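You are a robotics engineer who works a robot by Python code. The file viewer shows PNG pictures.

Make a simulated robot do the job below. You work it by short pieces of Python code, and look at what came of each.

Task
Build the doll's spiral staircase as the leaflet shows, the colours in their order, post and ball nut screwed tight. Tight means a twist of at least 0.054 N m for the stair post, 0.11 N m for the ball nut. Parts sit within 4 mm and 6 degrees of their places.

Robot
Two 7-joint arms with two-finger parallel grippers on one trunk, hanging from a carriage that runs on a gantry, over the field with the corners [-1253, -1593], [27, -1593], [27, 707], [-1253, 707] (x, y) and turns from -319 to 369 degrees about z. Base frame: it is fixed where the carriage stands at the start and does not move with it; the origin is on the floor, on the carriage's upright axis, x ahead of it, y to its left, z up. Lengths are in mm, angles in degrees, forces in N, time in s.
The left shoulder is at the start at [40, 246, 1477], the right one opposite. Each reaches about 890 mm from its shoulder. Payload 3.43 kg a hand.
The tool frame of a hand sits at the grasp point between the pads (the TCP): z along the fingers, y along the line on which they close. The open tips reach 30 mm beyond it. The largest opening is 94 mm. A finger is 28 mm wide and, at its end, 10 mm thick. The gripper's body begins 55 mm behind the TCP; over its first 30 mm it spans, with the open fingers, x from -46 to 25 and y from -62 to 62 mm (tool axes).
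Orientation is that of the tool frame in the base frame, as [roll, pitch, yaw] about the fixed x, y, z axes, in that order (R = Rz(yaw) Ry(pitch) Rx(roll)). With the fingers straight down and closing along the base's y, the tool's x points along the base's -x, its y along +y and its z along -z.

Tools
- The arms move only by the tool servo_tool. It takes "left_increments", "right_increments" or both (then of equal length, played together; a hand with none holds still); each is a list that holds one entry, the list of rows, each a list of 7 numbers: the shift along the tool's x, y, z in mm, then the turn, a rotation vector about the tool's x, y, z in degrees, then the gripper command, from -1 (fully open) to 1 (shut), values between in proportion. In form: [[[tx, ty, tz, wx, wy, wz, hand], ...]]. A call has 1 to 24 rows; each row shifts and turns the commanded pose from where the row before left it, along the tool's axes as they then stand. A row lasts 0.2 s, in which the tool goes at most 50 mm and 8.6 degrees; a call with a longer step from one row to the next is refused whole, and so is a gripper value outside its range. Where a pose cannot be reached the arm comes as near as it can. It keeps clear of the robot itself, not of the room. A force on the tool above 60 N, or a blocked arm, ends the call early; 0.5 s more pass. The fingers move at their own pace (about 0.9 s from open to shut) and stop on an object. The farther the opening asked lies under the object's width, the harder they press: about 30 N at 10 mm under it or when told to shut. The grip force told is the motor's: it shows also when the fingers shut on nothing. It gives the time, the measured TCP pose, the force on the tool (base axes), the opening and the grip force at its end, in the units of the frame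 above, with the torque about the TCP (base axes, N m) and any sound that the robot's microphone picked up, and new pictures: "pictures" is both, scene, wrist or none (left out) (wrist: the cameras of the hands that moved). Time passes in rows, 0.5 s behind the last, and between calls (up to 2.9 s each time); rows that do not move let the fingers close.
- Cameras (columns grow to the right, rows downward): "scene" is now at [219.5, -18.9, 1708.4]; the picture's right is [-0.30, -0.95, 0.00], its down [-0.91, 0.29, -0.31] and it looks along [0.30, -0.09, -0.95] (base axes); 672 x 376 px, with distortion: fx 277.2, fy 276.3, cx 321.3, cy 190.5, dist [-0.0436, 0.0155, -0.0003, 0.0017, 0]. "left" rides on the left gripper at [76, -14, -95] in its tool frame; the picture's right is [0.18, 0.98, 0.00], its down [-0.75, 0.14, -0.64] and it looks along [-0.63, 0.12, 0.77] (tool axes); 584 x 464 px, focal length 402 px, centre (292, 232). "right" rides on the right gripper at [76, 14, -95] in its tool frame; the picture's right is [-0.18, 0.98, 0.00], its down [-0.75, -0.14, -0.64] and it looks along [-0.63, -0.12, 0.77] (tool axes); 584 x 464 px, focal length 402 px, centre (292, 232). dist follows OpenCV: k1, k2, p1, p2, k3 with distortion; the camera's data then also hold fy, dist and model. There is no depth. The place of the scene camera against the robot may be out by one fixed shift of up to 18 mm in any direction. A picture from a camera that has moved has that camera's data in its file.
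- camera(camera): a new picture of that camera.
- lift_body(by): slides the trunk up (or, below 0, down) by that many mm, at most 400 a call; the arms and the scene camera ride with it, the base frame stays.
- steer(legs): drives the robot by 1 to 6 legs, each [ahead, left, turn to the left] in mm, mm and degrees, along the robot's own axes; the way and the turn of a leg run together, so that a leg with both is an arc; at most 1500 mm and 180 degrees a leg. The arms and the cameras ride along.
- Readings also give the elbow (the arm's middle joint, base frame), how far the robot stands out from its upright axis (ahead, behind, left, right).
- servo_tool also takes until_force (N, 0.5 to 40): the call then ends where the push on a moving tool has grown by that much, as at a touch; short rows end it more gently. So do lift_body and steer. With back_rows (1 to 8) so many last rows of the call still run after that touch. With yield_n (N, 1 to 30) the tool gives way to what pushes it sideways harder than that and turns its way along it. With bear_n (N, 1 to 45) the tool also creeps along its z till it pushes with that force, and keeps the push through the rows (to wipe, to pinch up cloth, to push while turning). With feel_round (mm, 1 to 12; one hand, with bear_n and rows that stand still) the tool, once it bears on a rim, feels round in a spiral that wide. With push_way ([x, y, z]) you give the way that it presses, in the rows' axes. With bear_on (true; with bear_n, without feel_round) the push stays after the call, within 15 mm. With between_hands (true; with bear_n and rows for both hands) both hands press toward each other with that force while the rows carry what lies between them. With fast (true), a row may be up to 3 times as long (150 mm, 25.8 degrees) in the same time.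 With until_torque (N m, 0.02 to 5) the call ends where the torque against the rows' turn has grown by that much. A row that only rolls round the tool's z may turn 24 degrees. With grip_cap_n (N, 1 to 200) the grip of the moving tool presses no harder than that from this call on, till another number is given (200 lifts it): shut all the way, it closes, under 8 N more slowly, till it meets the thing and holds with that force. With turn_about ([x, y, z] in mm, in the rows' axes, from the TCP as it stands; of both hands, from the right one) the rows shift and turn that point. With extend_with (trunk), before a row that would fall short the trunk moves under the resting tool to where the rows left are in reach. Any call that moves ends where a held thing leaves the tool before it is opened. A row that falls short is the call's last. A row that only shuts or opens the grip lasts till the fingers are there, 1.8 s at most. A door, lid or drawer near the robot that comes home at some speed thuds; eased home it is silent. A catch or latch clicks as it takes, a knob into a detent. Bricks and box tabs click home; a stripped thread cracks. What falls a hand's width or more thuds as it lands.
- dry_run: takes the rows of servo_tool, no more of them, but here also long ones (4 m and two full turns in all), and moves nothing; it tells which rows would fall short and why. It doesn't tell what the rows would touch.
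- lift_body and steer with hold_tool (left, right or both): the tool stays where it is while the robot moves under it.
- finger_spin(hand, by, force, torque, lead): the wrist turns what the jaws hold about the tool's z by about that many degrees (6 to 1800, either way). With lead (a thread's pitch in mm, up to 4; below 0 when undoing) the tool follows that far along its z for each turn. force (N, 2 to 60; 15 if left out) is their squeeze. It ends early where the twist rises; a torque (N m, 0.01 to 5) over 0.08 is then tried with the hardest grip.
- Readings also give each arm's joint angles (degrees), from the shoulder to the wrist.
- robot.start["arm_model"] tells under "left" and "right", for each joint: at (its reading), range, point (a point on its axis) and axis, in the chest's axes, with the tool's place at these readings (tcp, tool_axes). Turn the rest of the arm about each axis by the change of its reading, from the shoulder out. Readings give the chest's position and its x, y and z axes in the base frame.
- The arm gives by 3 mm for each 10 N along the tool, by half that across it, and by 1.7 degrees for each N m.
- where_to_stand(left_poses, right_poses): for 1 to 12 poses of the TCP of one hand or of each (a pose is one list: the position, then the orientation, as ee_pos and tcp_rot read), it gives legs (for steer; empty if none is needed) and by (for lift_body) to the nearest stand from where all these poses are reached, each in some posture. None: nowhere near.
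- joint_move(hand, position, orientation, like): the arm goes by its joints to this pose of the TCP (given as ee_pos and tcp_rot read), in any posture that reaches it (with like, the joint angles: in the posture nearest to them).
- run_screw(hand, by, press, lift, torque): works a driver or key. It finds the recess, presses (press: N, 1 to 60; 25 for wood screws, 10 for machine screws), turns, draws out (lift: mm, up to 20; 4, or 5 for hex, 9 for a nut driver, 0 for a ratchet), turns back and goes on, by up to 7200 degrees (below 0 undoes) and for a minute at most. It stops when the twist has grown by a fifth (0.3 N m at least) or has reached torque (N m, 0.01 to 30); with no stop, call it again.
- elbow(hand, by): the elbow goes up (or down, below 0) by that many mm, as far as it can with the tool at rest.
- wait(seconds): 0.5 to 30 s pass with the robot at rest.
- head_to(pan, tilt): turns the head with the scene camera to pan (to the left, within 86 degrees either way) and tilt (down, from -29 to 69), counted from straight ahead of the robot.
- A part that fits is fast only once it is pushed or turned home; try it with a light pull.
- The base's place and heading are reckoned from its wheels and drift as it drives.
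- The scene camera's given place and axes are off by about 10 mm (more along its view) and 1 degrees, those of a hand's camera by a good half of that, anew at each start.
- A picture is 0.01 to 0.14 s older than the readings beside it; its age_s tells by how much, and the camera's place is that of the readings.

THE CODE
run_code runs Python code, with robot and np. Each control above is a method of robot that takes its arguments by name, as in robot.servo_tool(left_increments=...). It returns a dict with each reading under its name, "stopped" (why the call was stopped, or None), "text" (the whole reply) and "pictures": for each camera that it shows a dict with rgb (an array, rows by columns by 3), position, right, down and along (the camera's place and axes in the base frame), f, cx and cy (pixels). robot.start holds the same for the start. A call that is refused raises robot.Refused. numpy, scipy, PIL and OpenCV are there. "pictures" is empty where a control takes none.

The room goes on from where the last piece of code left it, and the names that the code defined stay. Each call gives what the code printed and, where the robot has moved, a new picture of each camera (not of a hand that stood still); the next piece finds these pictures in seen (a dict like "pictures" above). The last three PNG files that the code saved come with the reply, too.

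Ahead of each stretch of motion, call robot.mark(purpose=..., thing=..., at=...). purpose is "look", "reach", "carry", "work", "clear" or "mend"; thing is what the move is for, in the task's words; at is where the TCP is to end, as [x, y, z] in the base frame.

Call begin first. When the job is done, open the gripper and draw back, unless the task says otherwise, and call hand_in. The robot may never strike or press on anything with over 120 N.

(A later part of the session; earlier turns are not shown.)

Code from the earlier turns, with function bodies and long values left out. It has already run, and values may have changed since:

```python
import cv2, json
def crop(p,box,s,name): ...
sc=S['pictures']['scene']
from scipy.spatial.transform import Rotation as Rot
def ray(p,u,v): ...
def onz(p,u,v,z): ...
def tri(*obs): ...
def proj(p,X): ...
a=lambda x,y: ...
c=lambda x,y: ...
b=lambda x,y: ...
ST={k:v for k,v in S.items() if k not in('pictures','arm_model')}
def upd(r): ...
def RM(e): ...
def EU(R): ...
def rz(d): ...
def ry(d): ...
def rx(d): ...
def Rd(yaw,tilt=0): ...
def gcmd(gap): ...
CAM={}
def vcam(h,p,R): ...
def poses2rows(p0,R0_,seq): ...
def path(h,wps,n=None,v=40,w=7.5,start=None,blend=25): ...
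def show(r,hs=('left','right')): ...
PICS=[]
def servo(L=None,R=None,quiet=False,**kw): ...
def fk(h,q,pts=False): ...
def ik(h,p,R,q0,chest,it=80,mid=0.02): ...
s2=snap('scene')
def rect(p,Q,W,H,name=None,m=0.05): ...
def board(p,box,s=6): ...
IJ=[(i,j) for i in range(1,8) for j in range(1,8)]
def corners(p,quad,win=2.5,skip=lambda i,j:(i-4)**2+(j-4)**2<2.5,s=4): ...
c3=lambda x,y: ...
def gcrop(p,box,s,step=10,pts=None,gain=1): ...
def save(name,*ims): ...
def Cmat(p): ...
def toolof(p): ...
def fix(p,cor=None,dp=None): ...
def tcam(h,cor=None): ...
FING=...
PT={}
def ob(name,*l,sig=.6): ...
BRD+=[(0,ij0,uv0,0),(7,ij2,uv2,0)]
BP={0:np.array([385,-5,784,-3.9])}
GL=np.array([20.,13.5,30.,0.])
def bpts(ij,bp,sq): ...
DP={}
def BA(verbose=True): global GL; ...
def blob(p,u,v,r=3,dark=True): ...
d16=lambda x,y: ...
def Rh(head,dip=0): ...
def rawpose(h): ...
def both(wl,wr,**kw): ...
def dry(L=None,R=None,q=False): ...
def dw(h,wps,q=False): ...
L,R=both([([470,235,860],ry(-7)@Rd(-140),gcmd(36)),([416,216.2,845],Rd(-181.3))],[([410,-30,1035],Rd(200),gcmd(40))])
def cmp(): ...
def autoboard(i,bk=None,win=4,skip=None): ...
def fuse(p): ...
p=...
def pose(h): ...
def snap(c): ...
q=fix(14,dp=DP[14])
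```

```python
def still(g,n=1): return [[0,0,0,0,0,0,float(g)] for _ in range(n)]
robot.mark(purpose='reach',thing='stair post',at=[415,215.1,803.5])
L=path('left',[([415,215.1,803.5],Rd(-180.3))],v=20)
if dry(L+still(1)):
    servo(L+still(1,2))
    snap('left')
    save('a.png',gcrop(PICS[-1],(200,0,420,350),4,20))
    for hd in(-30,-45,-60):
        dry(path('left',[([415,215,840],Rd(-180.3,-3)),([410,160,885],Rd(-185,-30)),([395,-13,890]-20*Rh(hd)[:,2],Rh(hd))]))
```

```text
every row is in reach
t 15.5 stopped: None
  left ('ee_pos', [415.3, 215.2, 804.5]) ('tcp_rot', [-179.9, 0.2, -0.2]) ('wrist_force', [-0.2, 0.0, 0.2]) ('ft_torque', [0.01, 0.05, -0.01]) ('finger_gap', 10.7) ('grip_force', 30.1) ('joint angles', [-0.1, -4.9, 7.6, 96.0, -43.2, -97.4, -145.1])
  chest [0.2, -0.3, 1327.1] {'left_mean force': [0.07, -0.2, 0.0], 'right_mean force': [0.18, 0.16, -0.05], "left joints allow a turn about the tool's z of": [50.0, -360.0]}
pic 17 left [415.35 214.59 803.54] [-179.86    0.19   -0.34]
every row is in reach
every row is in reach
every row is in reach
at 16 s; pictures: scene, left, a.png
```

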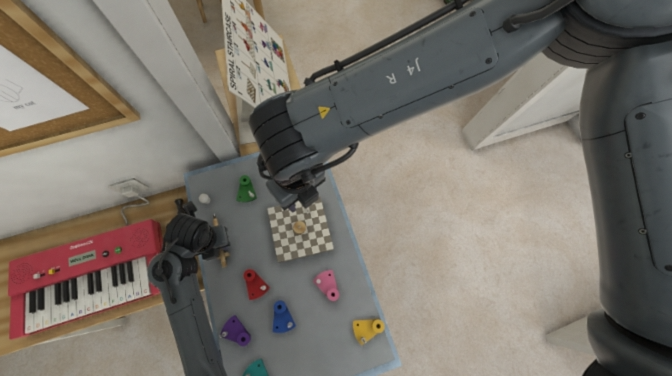

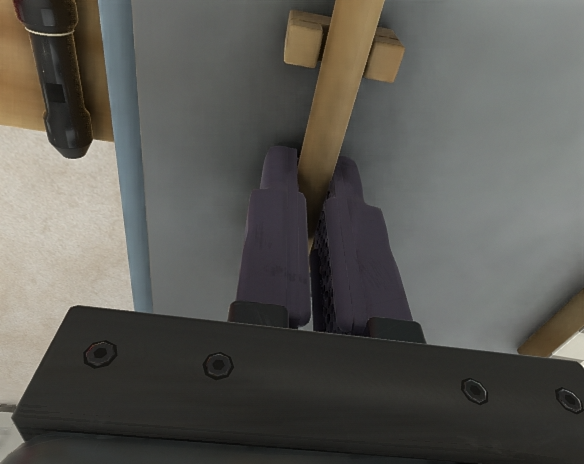

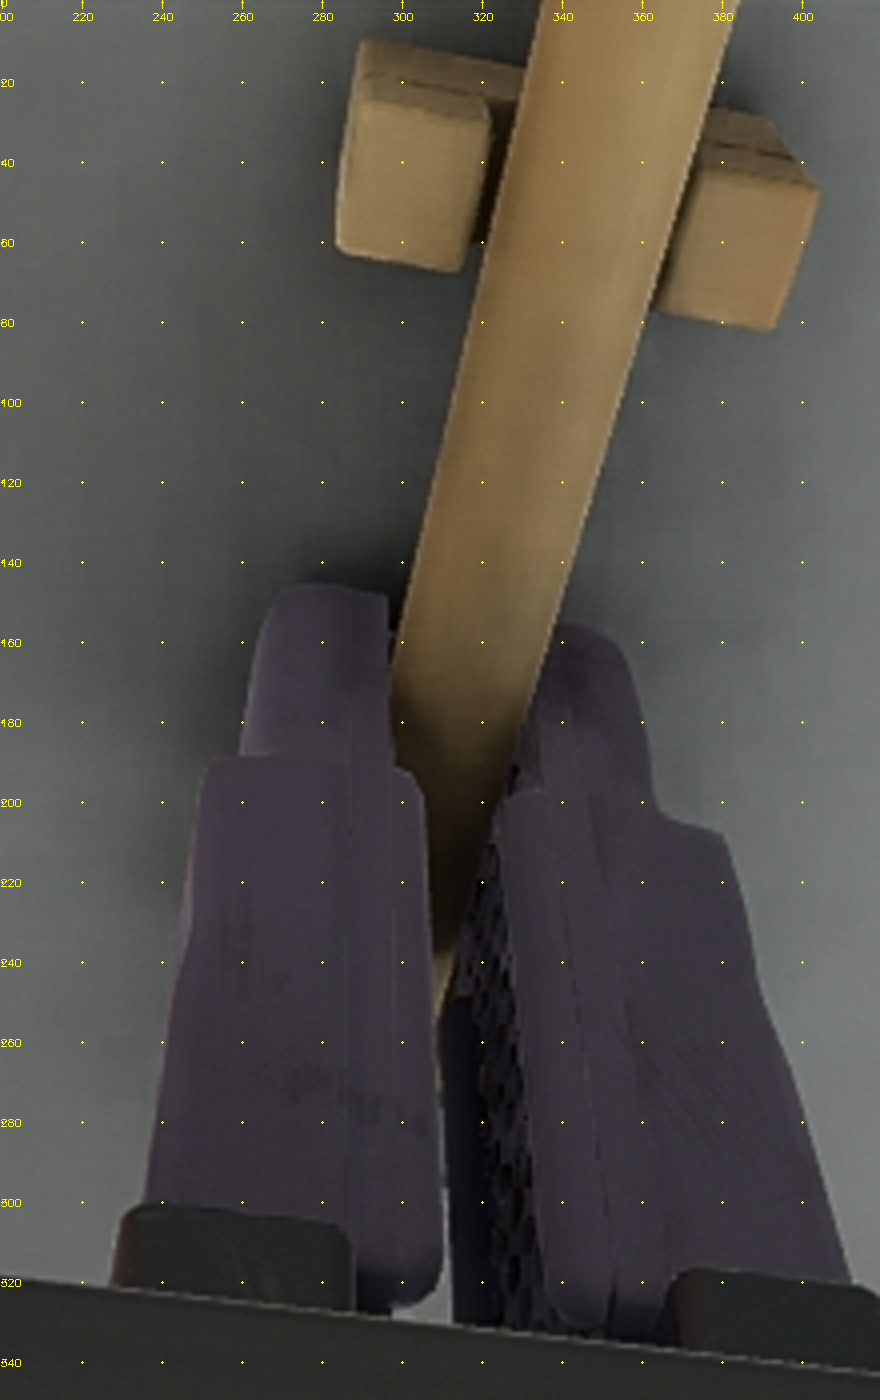

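```python
def rollout(start,rows,sub=3):
    p,R=start;out=[(p,R)]
    for r in rows:
        for k in range(1,sub+1): out.append((p+R@np.array(r[:3])*k/sub,R@Rot.from_rotvec(np.array(r[3:6])*k/sub,degrees=True).as_matrix()))
        p,R=out[-1]
    return out
def boxpts(x,y,z,s=8):
    g=[np.linspace(a_,b_,max(2,int(abs(b_-a_)/s)+1)) for a_,b_ in(x,y,z)]
    return np.stack(np.meshgrid(*g),-1).reshape(-1,3)
def handpts(h,gap):
    o=CAM[h][0];g=gap/2;cc=o-CAM[h][3]*10
    P=[boxpts((-14,14),(s*g,s*(g+11)),(0,30),4) for s in(1,-1)]+[boxpts((-14,14),(s*g,s*(g+16)),(-55,5),5) for s in(1,-1)]
    P+=[boxpts((-46,25),(-62,62),(-85,-55)),boxpts((-46,35),(-50,50),(-135,-85)),boxpts((-45,45),(-45,45),(-230,-135),12),boxpts((-16,16),(-14,14),(-16,16))+cc,np.linspace([30,o[1]*.4,-125],cc,8)]
    return np.vstack(P)
from scipy.spatial import cKDTree
Wd=lambda P,pr:P@pr[1].T+pr[0]
HD=-50
tgt=np.array([395,-13,890])-20*Rh(HD)[:,2]
L=path('left',[([415,215,835],Rd(-180.3,-2),1,20),([405,160,885],Rd(-185,-30)),(tgt,Rh(HD))],v=32,w=7)
T=cKDTree(Wd(handpts('right',40),pose('right')))
post=np.linspace([-63,0,20],[96,0,20],30);HP=handpts('left',11)
ro=rollout(pose('left'),L)
d1=min(T.query(Wd(HP,x))[0].min() for x in ro);d2=min(T.query(Wd(post,x))[0].min() for x in ro)
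print(len(L),d1,d2,[round(Wd(np.vstack([HP,post]),x)[:,2].min()) for x in ro[::3]])
if d1>15 and d2>12 and dry(L):
    robot.mark(purpose='carry',thing='stair post',at=tgt.tolist())
    servo(L)
    snap('left');snap('right');snap('scene')
```

```text
18 96.06206993135166 17.97561433179002 [773, 783, 802, 813, 822, 827, 833, 834, 831, 828, 826, 824, 823, 823, 823, 823, 824, 826, 827]
every row is in reach
t 19.6 stopped: None
  left ('ee_pos', [381.5, 4.2, 891.1]) ('tcp_rot', [-52.2, -89.6, -177.8]) ('wrist_force', [0.7, -0.3, -0.4]) ('ft_torque', [0.0, 0.05, -0.03]) ('finger_gap', 10.7) ('grip_force', 30.5) ('joint angles', [5.9, 36.2, -67.4, 99.5, 20.5, 14.9, -155.0])
  chest [0.1, -0.3, 1326.7] {"left joints allow a turn about the tool's z of": [20.0, -360.0]}
pic 18 left [381.75   3.59 891.35] [-47.29 -89.61 177.24]
pic 19 right [ 410.4   -33.19 1033.45] [-179.97    0.36   20.11]
pic 20 scene
at 20 s; pictures: scene, left
```

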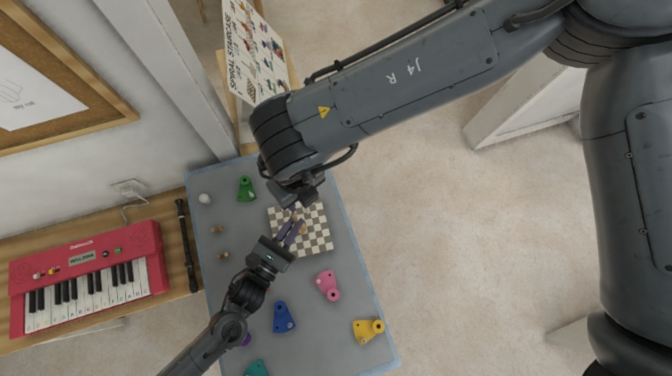

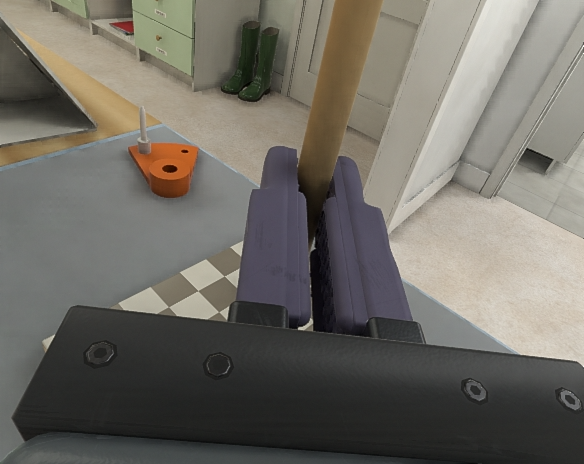

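```python
pl=PICS[18]['tcp']
PP=Wd(np.array([[-62.5,0,20],[0,0,20],[81.5,0,20],[95.3,0,20]]),pl);print(PP)
save('a.png',gcrop(PICS[19],(0,0,584,464),2,50))
save('b.png',gcrop(PICS[19],(170,0,380,200),6,10,pts=proj(fix(19),PP)))
save('c.png',gcrop(PICS[18],(110,95,260,325),6,10,pts=proj(fix(18),[PT['orange_hub'],PT['orange_hole'],*bpts(np.array(IJ),BP[0],GL[0])])))
```

```text
[[395.02 -11.76 828.94]
 [394.59 -11.74 891.44]
 [394.03 -11.72 972.94]
 [393.94 -11.71 986.74]]
at 20 s; pictures: a.png, b.png, c.png
```

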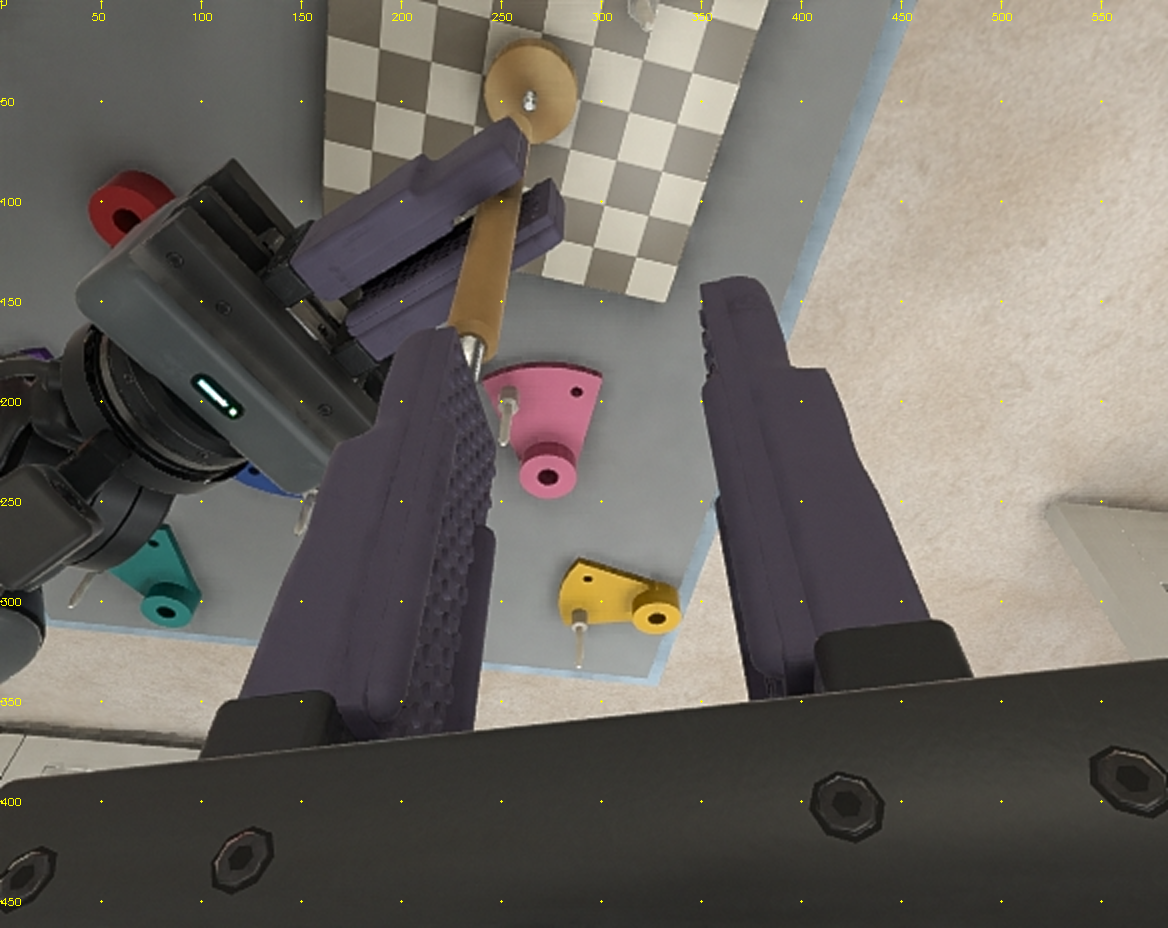

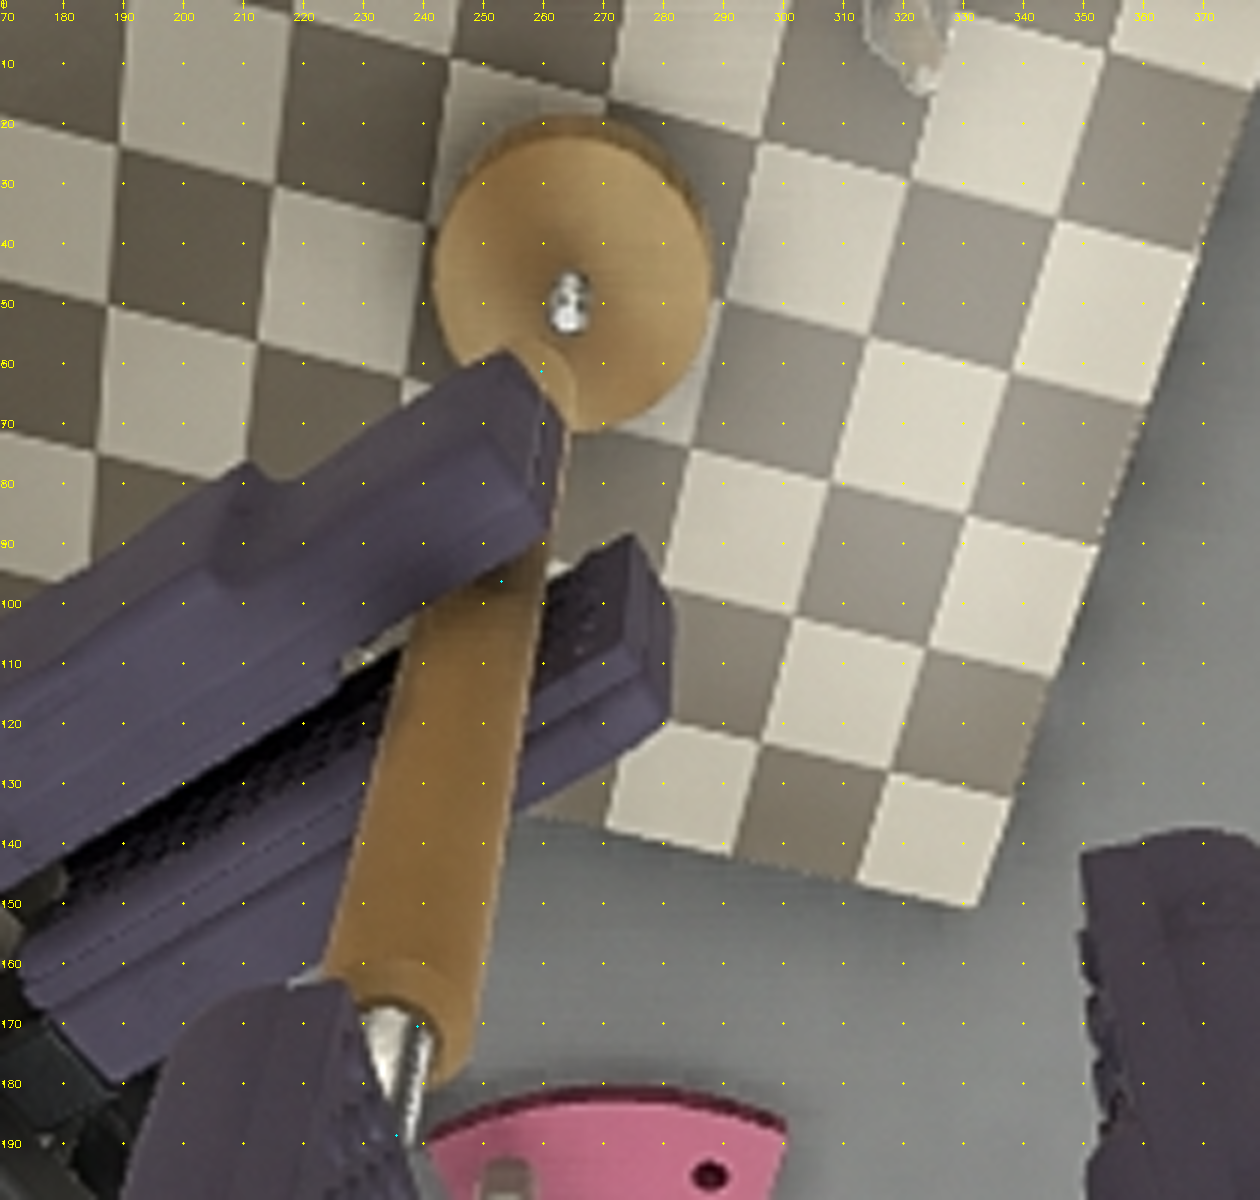

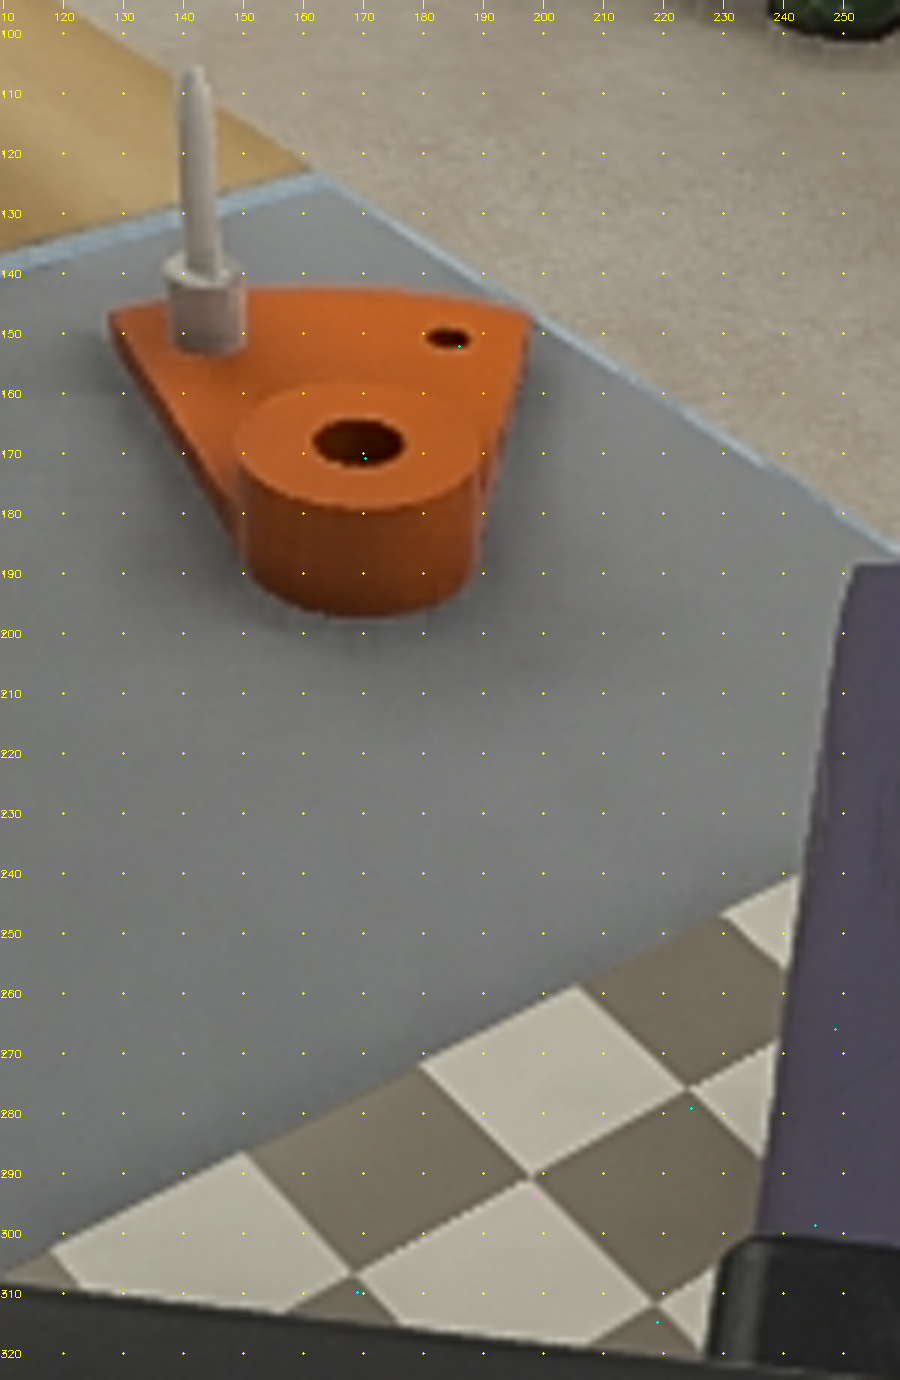

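```python
ob('orange_hub',(18,169.2,168.2));ob('orange_hole',(18,184,150.8))
BRD.append((18,*autoboard(18),0))
ob('orange_tip',(18,142,105.3),(1,*c(284,272)),(9,526,43),sig=1)
ob('orange_collar',(18,143.2,139.5),(1,*c(267,232)),sig=1)
ob('base_tip',(12,344,205.5),(15,322.5,14),sig=1)
ob('base_stud',(12,348.5,237),(15,263.8,52.3),sig=.7)
ob('boss',(12,347.6,229.2),(15,264.5,47.2),sig=.7)
BA()
for z in(972,974): print(onz(fix(19),235.7,172.5,z))
print(onz(fix(19),257.5,64,829),onz(fix(19),245.5,120,926))
```

```text
board 18 2 [-0.63 -3.12]
scene [ -3.96 -18.17  -7.43   0.16   0.67   0.11] +- [4.78 4.6  2.37 0.3  0.31 0.13]
left [-4.8  -2.75 -7.83 -0.16 -0.02 -0.05] +- [0.42 0.66 0.61 0.18 0.14 0.11]
right [-0.89 -4.32  1.78  0.06 -0.03  0.04] +- [0.28 0.42 0.55 0.09 0.1  0.08]
sq,fw,fz,e [19.98 13.81 29.39  0.75] [0.05 0.1  0.5  0.13]
board 0 [395.23 -13.22 783.77  -4.15] [0.36 0.37 0.57 0.11]
ball [565.66 231.87 790.63] [0.71 0.6  1.78]
base_stud [394.88 -13.17 805.44] [0.78 0.62 1.57]
base_tip [431.46 -49.06 825.15] [0.75 0.64 1.76]
blue_hole [160.78 119.33 773.13] [1.56 1.14 1.94]
blue_hub [207.99  97.91 785.39] [1.26 1.   1.38]
boss [395.09 -13.19 794.05] [0.8  0.64 1.66]
green_hole [542.58 130.57 773.19] [0.78 1.27 1.74]
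green_hub [584.45 103.79 786.18] [1.41 2.09 2.28]
leaf [698.66 -94.13 762.75] [0.95 1.12 1.68]
matL [657.88 277.82 769.73] [2.1  0.7  3.21]
matR [ 660.83 -146.73  767.31] [3.46 0.75 5.35]
orange_collar [619.71 -94.03 785.67] [1.1  0.77 1.46]
orange_hole [ 601.29 -124.34  774.11] [0.64 0.42 1.14]
orange_hub [569.26 -83.54 786.11] [0.39 0.37 0.86]
orange_tip [619.62 -94.66 818.02] [0.56 0.68 0.88]
pink_hole [245.85 -54.68 773.49] [1.38 0.79 2.19]
pink_hub [194.68 -46.71 785.73] [1.48 0.85 1.96]
post_bot [353.02 215.57 784.54] [1.22 0.64 1.42]
post_tip [510.75 215.52 785.19] [0.96 1.99 3.57]
post_top [496.91 214.87 783.75] [0.81 1.97 3.54]
purple_hole [209.54 225.23 772.67] [1.43 1.46 1.94]
purple_hub [160.73 207.69 784.98] [1.53 1.39 1.82]
red_hole [260.49 160.89 773.79] [1.15 1.16 1.49]
red_hub [312.06 154.81 786.01] [0.98 1.11 1.46]
tabL [677.54 291.21 763.46] [4.36 1.18 6.95]
teal_hole [ 89.28 186.94 773.17] [2.2  1.56 2.24]
teal_hub [ 36.47 183.95 782.16] [2.31 1.56 2.14]
v1 [385.88 203.01 785.33] [0.71 0.56 1.1 ]
yellow_hole [101.81 -84.8  773.76] [1.78 1.03 2.  ]
yellow_hub [  84.28 -133.76  786.41] [1.83 1.11 1.93]
pic 0 scene [-0.05 -0.04 -0.01 -0.01  0.02 -0.  ] rms 0.30 max 1.11
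pic 1 right [ 0.19  0.06  0.06  0.01 -0.03  0.  ] rms 0.31 max 0.76
pic 2 left [-0.  0. -0.  0.  0. -0.] rms 0.35 max 0.46
pic 4 right [ 0.05 -0.17 -0.04 -0.01 -0.   -0.01] rms 0.23 max 0.55
pic 5 left [-0.02  0.03 -0.06  0.    0.01 -0.  ] rms 0.37 max 0.65
pic 6 right [ 0.1   0.01  0.03  0.   -0.01 -0.01] rms 0.57 max 0.60
pic 7 scene [ 0.07  0.04  0.01  0.01 -0.02  0.  ] rms 0.28 max 0.80
pic 9 right [-0.12 -0.09 -0.13 -0.02  0.01  0.01] rms 0.55 max 0.72
pic 11 left [-0.19 -0.1   0.21 -0.01  0.01 -0.  ] rms 0.37 max 0.89
pic 12 right [-0.56  0.42 -0.23  0.03  0.01  0.05] rms 0.29 max 1.16
pic 14 left [ 0.12  0.13 -0.09  0.01 -0.01 -0.  ] rms 0.58 max 1.06
pic 15 right [ 0.61 -0.19  0.36 -0.02 -0.04 -0.02] rms 0.25 max 0.56
pic 18 left [-0.16 -0.06 -0.09  0.    0.01 -0.02] rms 0.28 max 0.57
fing [-0.47 -1.28 -0.26  1.23  0.16  1.11 -0.54 -1.32 -0.35  0.22 -0.03  0.28  0.21  0.86 -0.6   1.17  0.36  0.23  0.07 -0.27  0.03 -2.55  0.53 -0.19  0.08 -0.51
 -0.41 -0.44 -0.   -0.32  0.32 -0.11]
[391.94 -10.29 972.  ]
[393.22 -10.41 974.  ]
[392.85 -10.51 829.  ] [395.3  -10.27 926.  ]
at 20 s; pictures: none, as the robot has not moved
```

```python
robot.mark(purpose='reach',thing='stair post',at=[393.5,-10.8,970])
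R=path('right',[([394,-11.5,1024],Rd(200)),([393.5,-10.8,1000],Rd(200))],v=18)
if dry(R=R):
    servo(R=R);p=snap('right')
    save('a.png',gcrop(p,(220,20,380,250),6,10,pts=proj(fix(p),PP)))
```

```text
every row is in reach
t 20.7 stopped: None
  right ('ee_pos', [393.6, -10.9, 1001.8]) ('tcp_rot', [179.8, 0.0, 20.0]) ('wrist_force', [-0.7, 0.8, 0.6]) ('ft_torque', [0.01, 0.0, 0.02]) ('finger_gap', 40.2) ('grip_force', 0.1) ('joint angles', [110.9, 4.1, -124.6, 108.5, -52.9, 10.0, -8.7])
  chest [0.2, -0.3, 1326.8] {"right joints allow a turn about the tool's z of": [190.0, -170.0]}
pic 21 right [ 393.52  -10.31 1001.15] [179.8   -0.03  19.99]
at 21 s; pictures: scene, right, a.png
```

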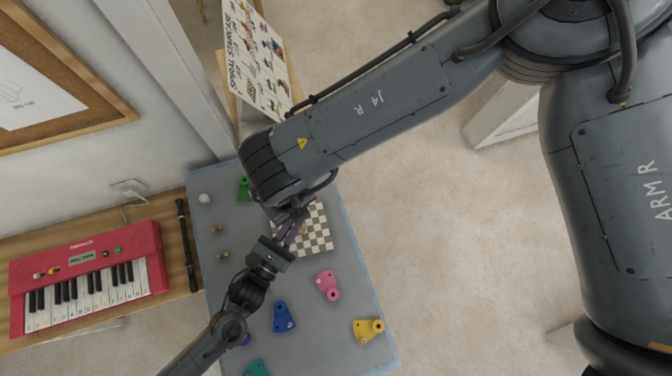

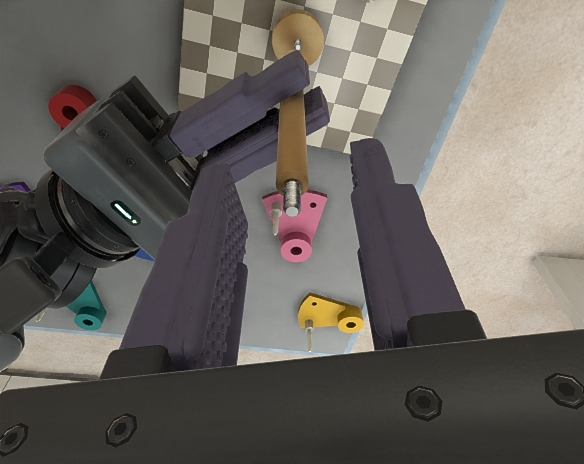

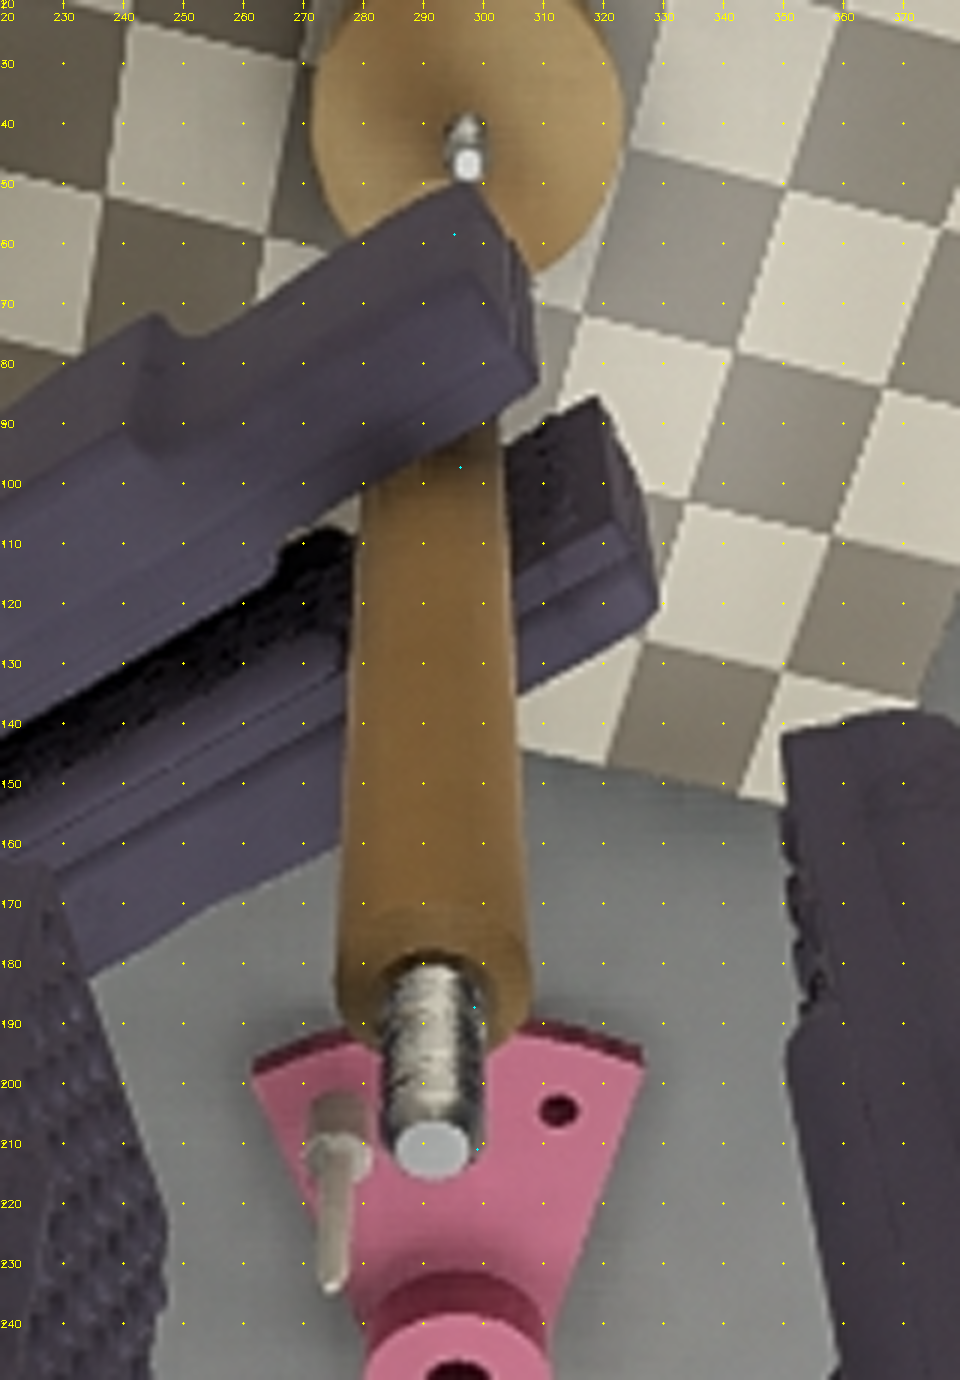

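```python
BRD.append((21,*autoboard(21),0))
ob('base_stud',(21,297.3,46.7));ob('pink_hole',(21,312.5,204.5));ob('pink_hub',(21,*blob(PICS[21],296,251,9)));ob('yellow_hub',(21,*blob(PICS[21],350,324,7)));ob('yellow_hole',(21,*blob(PICS[21],314,304,5)))
BA(False)
for z in(985,987,989):
    X=onz(fix(21),291.5,211,z);t,Rr=PICS[21]['tcp'];print(X,Rr.T@(X-t))
X=onz(fix(21),291.5,211,987.3)+[.25,0,0]
R=path('right',[([X[0],X[1],970],Rd(200),gcmd(24))],v=16)
if dry(R=R):
    servo(R=R);p=snap('right');pl_=snap('left')
    save('a.png',gcrop(p,(220,100,380,320),6,10,pts=proj(tcam('right'),[[0,0,z] for z in range(-20,90,10)])))
```

```text
board 21 14 [ 0.34 -1.82]
scene [ -4.48 -18.67  -6.78   0.15   0.7    0.11] +- [4.75 4.58 2.27 0.3  0.31 0.13]
left [-4.76 -2.81 -7.51 -0.14 -0.04 -0.03] +- [0.42 0.64 0.59 0.18 0.14 0.11]
right [-0.87 -4.58  2.13 -0.01 -0.03  0.03] +- [0.27 0.39 0.52 0.08 0.09 0.08]
sq,fw,fz,e [19.96 13.78 29.51  0.69] [0.05 0.1  0.46 0.13]
board 0 [395.57 -13.27 783.88  -4.17] [0.32 0.32 0.54 0.1 ]
fing [-0.62 -1.31 -0.36  1.16  0.32  1.08 -0.43 -1.36 -0.37  0.28 -0.01  0.34  0.29  0.82 -0.48  1.16  0.47  0.29  0.02 -0.31  0.02 -2.56  0.68 -0.14 -0.02 -0.54
 -0.46 -0.45  0.05 -0.37  0.23 -0.12]
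[392.37  -9.45 985.  ] [-0.79 -1.25 16.14]
[393.85  -9.2  987.  ] [ 0.69 -0.97 14.15]
[395.33  -8.96 989.  ] [ 2.16 -0.69 12.15]
every row is in reach
t 21.8 stopped: None
  right ('ee_pos', [393.8, -8.9, 970.4]) ('tcp_rot', [179.8, 0.0, 20.1]) ('wrist_force', [1.0, -0.2, -0.1]) ('ft_torque', [0.02, 0.0, 0.01]) ('finger_gap', 24.1) ('grip_force', 0.1) ('joint angles', [107.1, 2.6, -126.6, 106.0, -51.7, 7.3, -9.8])
  chest [0.2, -0.3, 1326.7] {"right joints allow a turn about the tool's z of": [190.0, -170.0]}
pic 22 right [393.8   -8.91 969.91] [179.75  -0.02  20.07]
pic 23 left [382.11   3.52 891.09] [ -56.14  -89.72 -173.91]
at 22 s; pictures: scene, right, a.png
```

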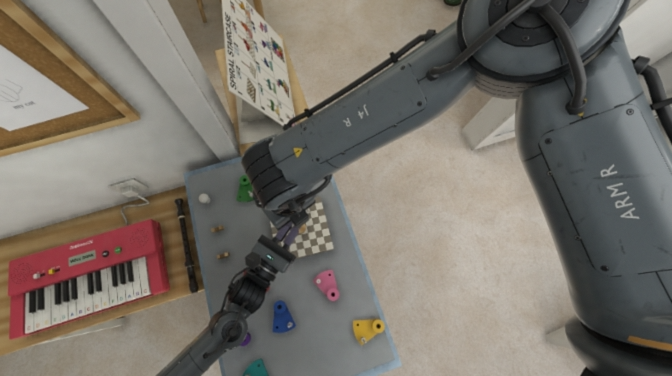

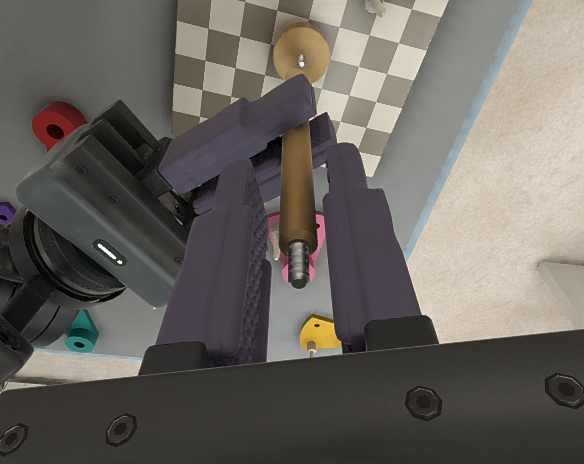

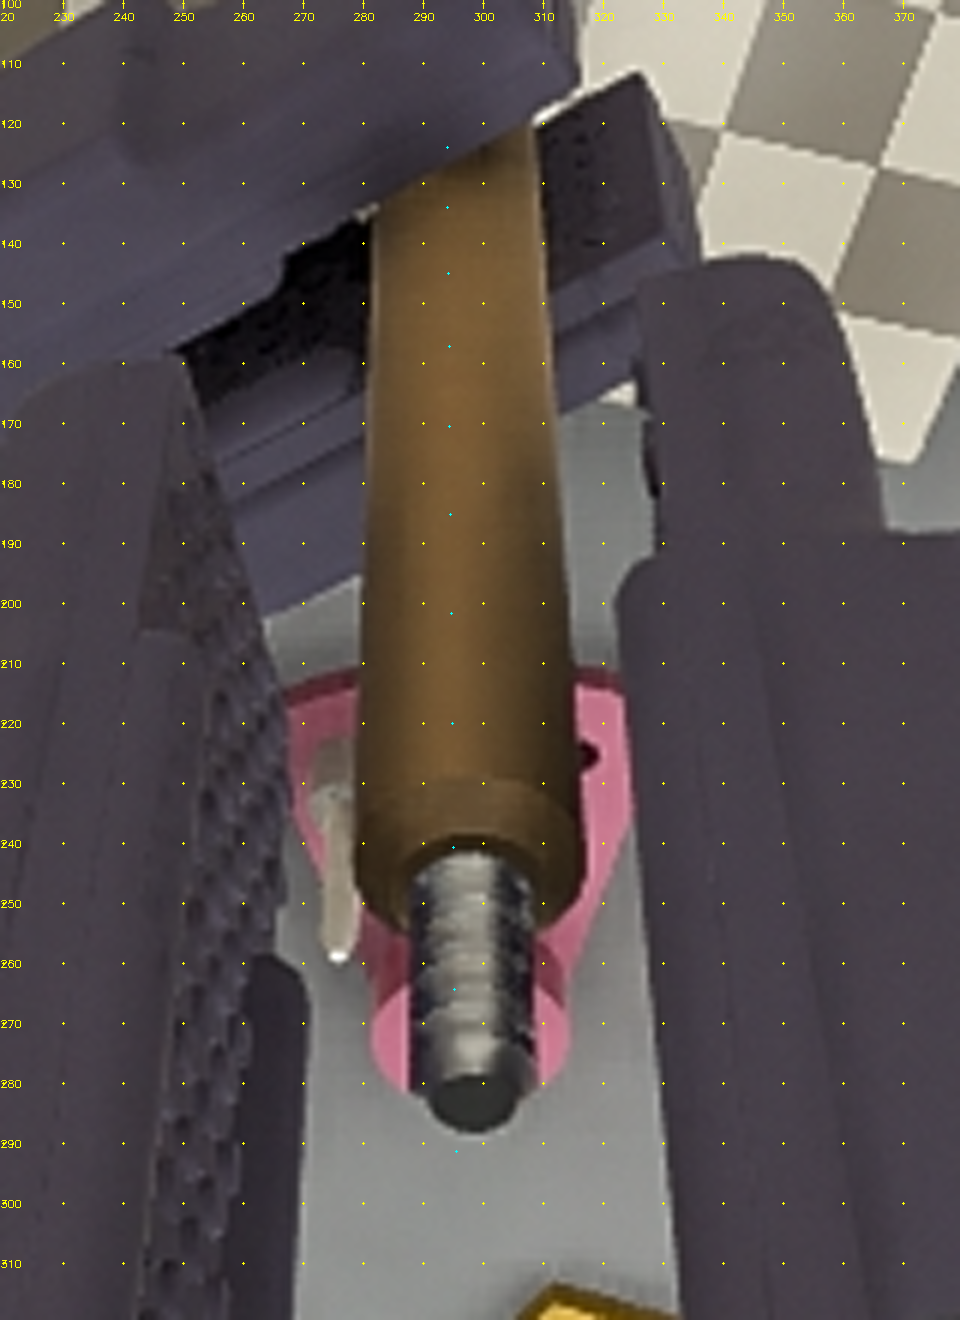

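```python
X,e=tri((fix(21),291.5,211),(fix(22),298.3,283.3));t,Rr=PICS[22]['tcp'];print(X,e,Rr.T@(X-t))
r=servo(R=[[0,.7,0,0,0,0,gcmd(24)]]+still(1,2));show(r,['left'])
if 9<r['right_finger_gap']<12.5:
    t,Rl=pose('left');tg=t-75*Rl[:,2]
    robot.mark(purpose='clear',thing='stair post',at=tg.tolist())
    L=still(gcmd(50))+path('left',[(tg,Rl,gcmd(50))],v=25)
    if dry(L): servo(L)
    snap('right');snap('left')
    save('a.png',gcrop(PICS[-2],(260,10,340,130),8),gcrop(PICS[-1],(250,160,370,290),8))
```

```text
[394.24  -9.33 987.45] [0.2, 0.2] [  0.28   0.62 -17.53]
t 23.0 stopped: None
  right ('ee_pos', [393.5, -8.5, 969.9]) ('tcp_rot', [179.8, -0.1, 20.1]) ('wrist_force', [0.1, 1.6, 1.0]) ('ft_torque', [0.01, 0.05, 0.03]) ('finger_gap', 11.1) ('grip_force', 29.9) ('joint angles', [107.0, 2.7, -126.6, 106.1, -51.6, 7.1, -9.8])
  chest [0.2, -0.3, 1326.7] {'left_mean force': [-0.01, -0.31, -0.03], 'right_mean force': [0.23, 0.41, -0.22], "right joints allow a turn about the tool's z of": [190.0, -170.0]}
t 23.0 stopped: None
  left ('ee_pos', [382.4, 3.1, 891.7]) ('tcp_rot', [-54.1, -89.7, -176.0]) ('wrist_force', [0.4, 0.6, -1.1]) ('ft_torque', [0.0, 0.0, -0.01]) ('finger_gap', 10.7) ('grip_force', 29.5) ('joint angles', [5.9, 36.2, -67.4, 99.5, 20.4, 14.8, -154.9])
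  chest [0.2, -0.3, 1326.7] {'left_mean force': [-0.01, -0.31, -0.03], 'right_mean force': [0.23, 0.41, -0.22], "right joints allow a turn about the tool's z of": [190.0, -170.0]}
every row is in reach
t 25.3 stopped: None
  left ('ee_pos', [334.6, 61.4, 891.6]) ('tcp_rot', [-52.9, -89.7, -177.1]) ('wrist_force', [1.3, 0.2, 0.2]) ('ft_torque', [0.05, 0.01, -0.03]) ('finger_gap', 50.5) ('grip_force', 0.0) ('joint angles', [-0.6, 45.9, -67.4, 105.6, 24.5, 19.9, -154.6])
  chest [0.2, -0.3, 1326.7] {"left joints allow a turn about the tool's z of": [20.0, -360.0]}
pic 24 right [393.46  -8.99 969.94] [179.74  -0.01  20.1 ]
pic 25 left [334.11  60.96 891.39] [-44.36 -89.75 174.33]
at 25 s; pictures: scene, right, left, a.png
```

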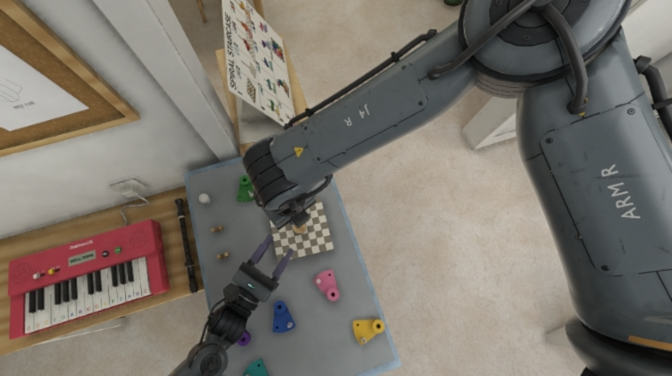

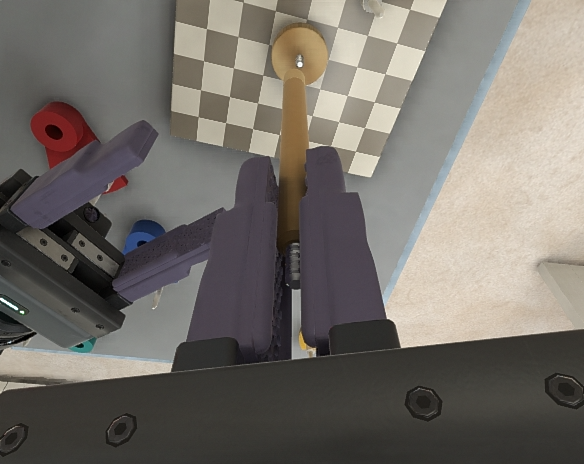

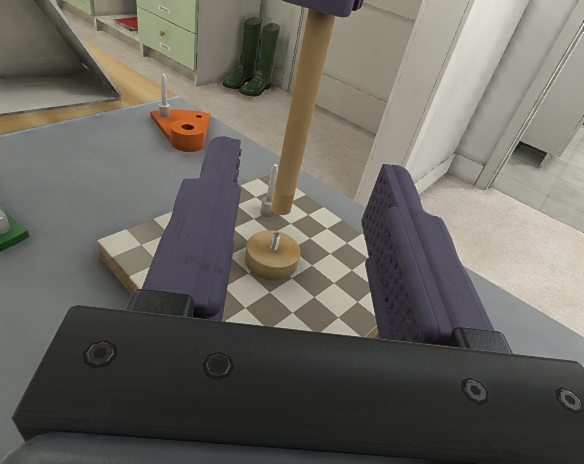

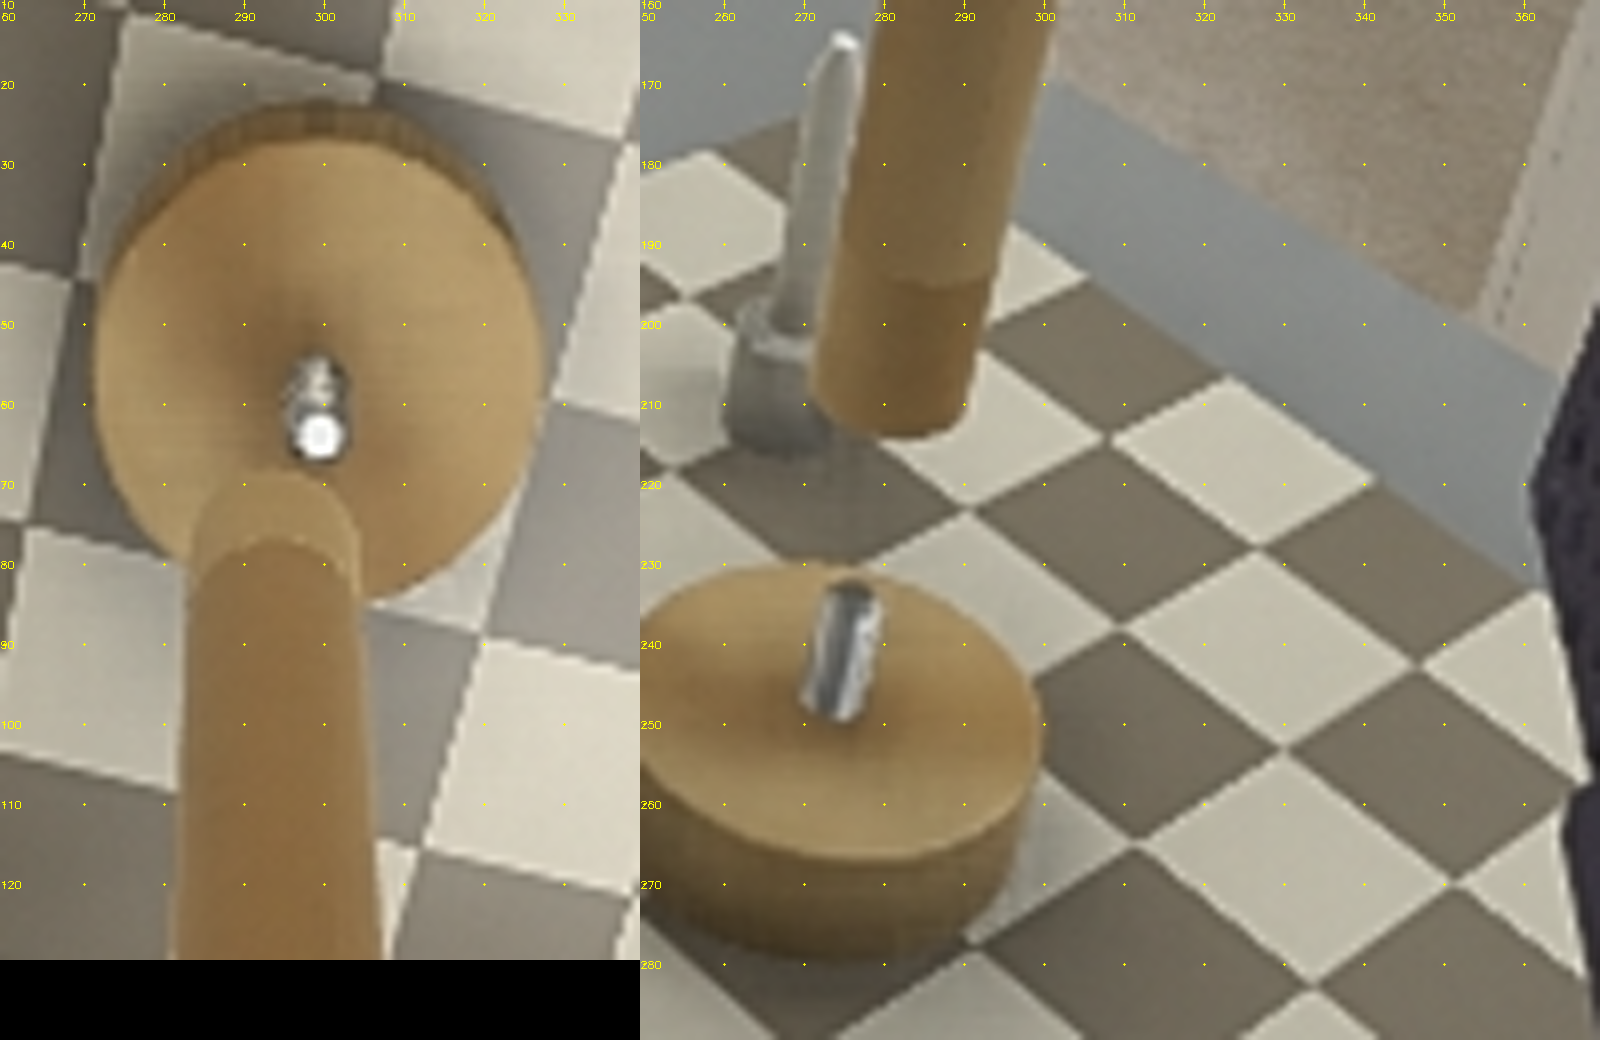

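```python
BRD.append((24,*autoboard(24),0));BRD.append((25,*autoboard(25),0))
ob('base_stud',(24,299.4,63.8),(25,276,234),sig=.5);ob('boss',(24,299.3,56.5),(25,274,247.5));ob('base_tip',(25,275,164.3))
ob('orange_hub',(25,*blob(PICS[25],188.5,127,9)));ob('red_hub',(24,*blob(PICS[24],54,132,13)))
ob('pb',(24,294,79.2),(25,281,208.4))
FING.append(('right',24.1,[(249.3,158.2),None,(325.3,144.5),None]))
BA(False)
fx=lambda i:fix(i,dp=DP.get(i))
for n in('pb','base_stud','boss','base_tip'):print(n,PT[n])
print(DP[24],DP[25]);t,Rr=PICS[24]['tcp'];print('in tool',Rr.T@(PT['pb']-t-DP[24][:3]))
def circ(c_,r,n=24,R=np.eye(3)): 
    t=np.linspace(0,2*np.pi,n,endpoint=False);return np.array(c_)+np.c_[r*np.cos(t),r*np.sin(t),0*t]@R.T
M=np.vstack([circ(PT['pb']+[0,0,z],6) for z in(0,50,100)]+[circ(PT['boss'],18,40),circ(PT['boss'],2.5,12),circ(PT['base_stud'],2.5,12)])
save('a.png',gcrop(PICS[24],(260,10,340,200),5,pts=proj(fx(24),M)),gcrop(PICS[25],(240,0,370,290),4,pts=proj(fx(25),M)))
```

```text
board 24 20 [-0.27  0.73]
board 25 16 [-0.63 -1.47]
scene [ -5.   -19.54  -7.56   0.1    0.72   0.13] +- [4.71 4.57 2.12 0.3  0.3  0.12]
left [-4.84 -3.   -7.79 -0.23 -0.01  0.01] +- [0.31 0.47 0.52 0.12 0.1  0.08]
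right [-0.71 -4.44  1.62 -0.01 -0.09  0.04] +- [0.24 0.35 0.46 0.08 0.08 0.07]
sq,fw,fz,e [19.98 13.83 29.43  0.78] [0.04 0.1  0.42 0.11]
board 0 [395.6  -13.01 784.34  -4.18] [0.26 0.26 0.43 0.08]
fing [-0.44 -1.47 -0.12  1.02 -0.01  0.85 -0.64 -1.5  -0.65  0.35 -0.19  0.56  0.4   0.63 -0.47  1.07  0.15  0.27  0.25 -0.41  0.17 -2.56  0.34 -0.18  0.24 -0.62
 -0.28 -0.42 -0.17 -0.51  0.23 -0.36  0.73 -0.18 -0.26  1.23]
pb [393.7   -9.79 831.16]
base_stud [395.56 -13.05 807.68]
boss [395.83 -13.29 795.55]
base_tip [432.62 -48.99 827.72]
[ 0.22 -0.03 -0.1  -0.   -0.02 -0.02] [-0.33 -0.09 -0.31  0.02  0.01 -0.02]
in tool [ -0.26   0.1  138.69]
at 25 s; pictures: a.png
```

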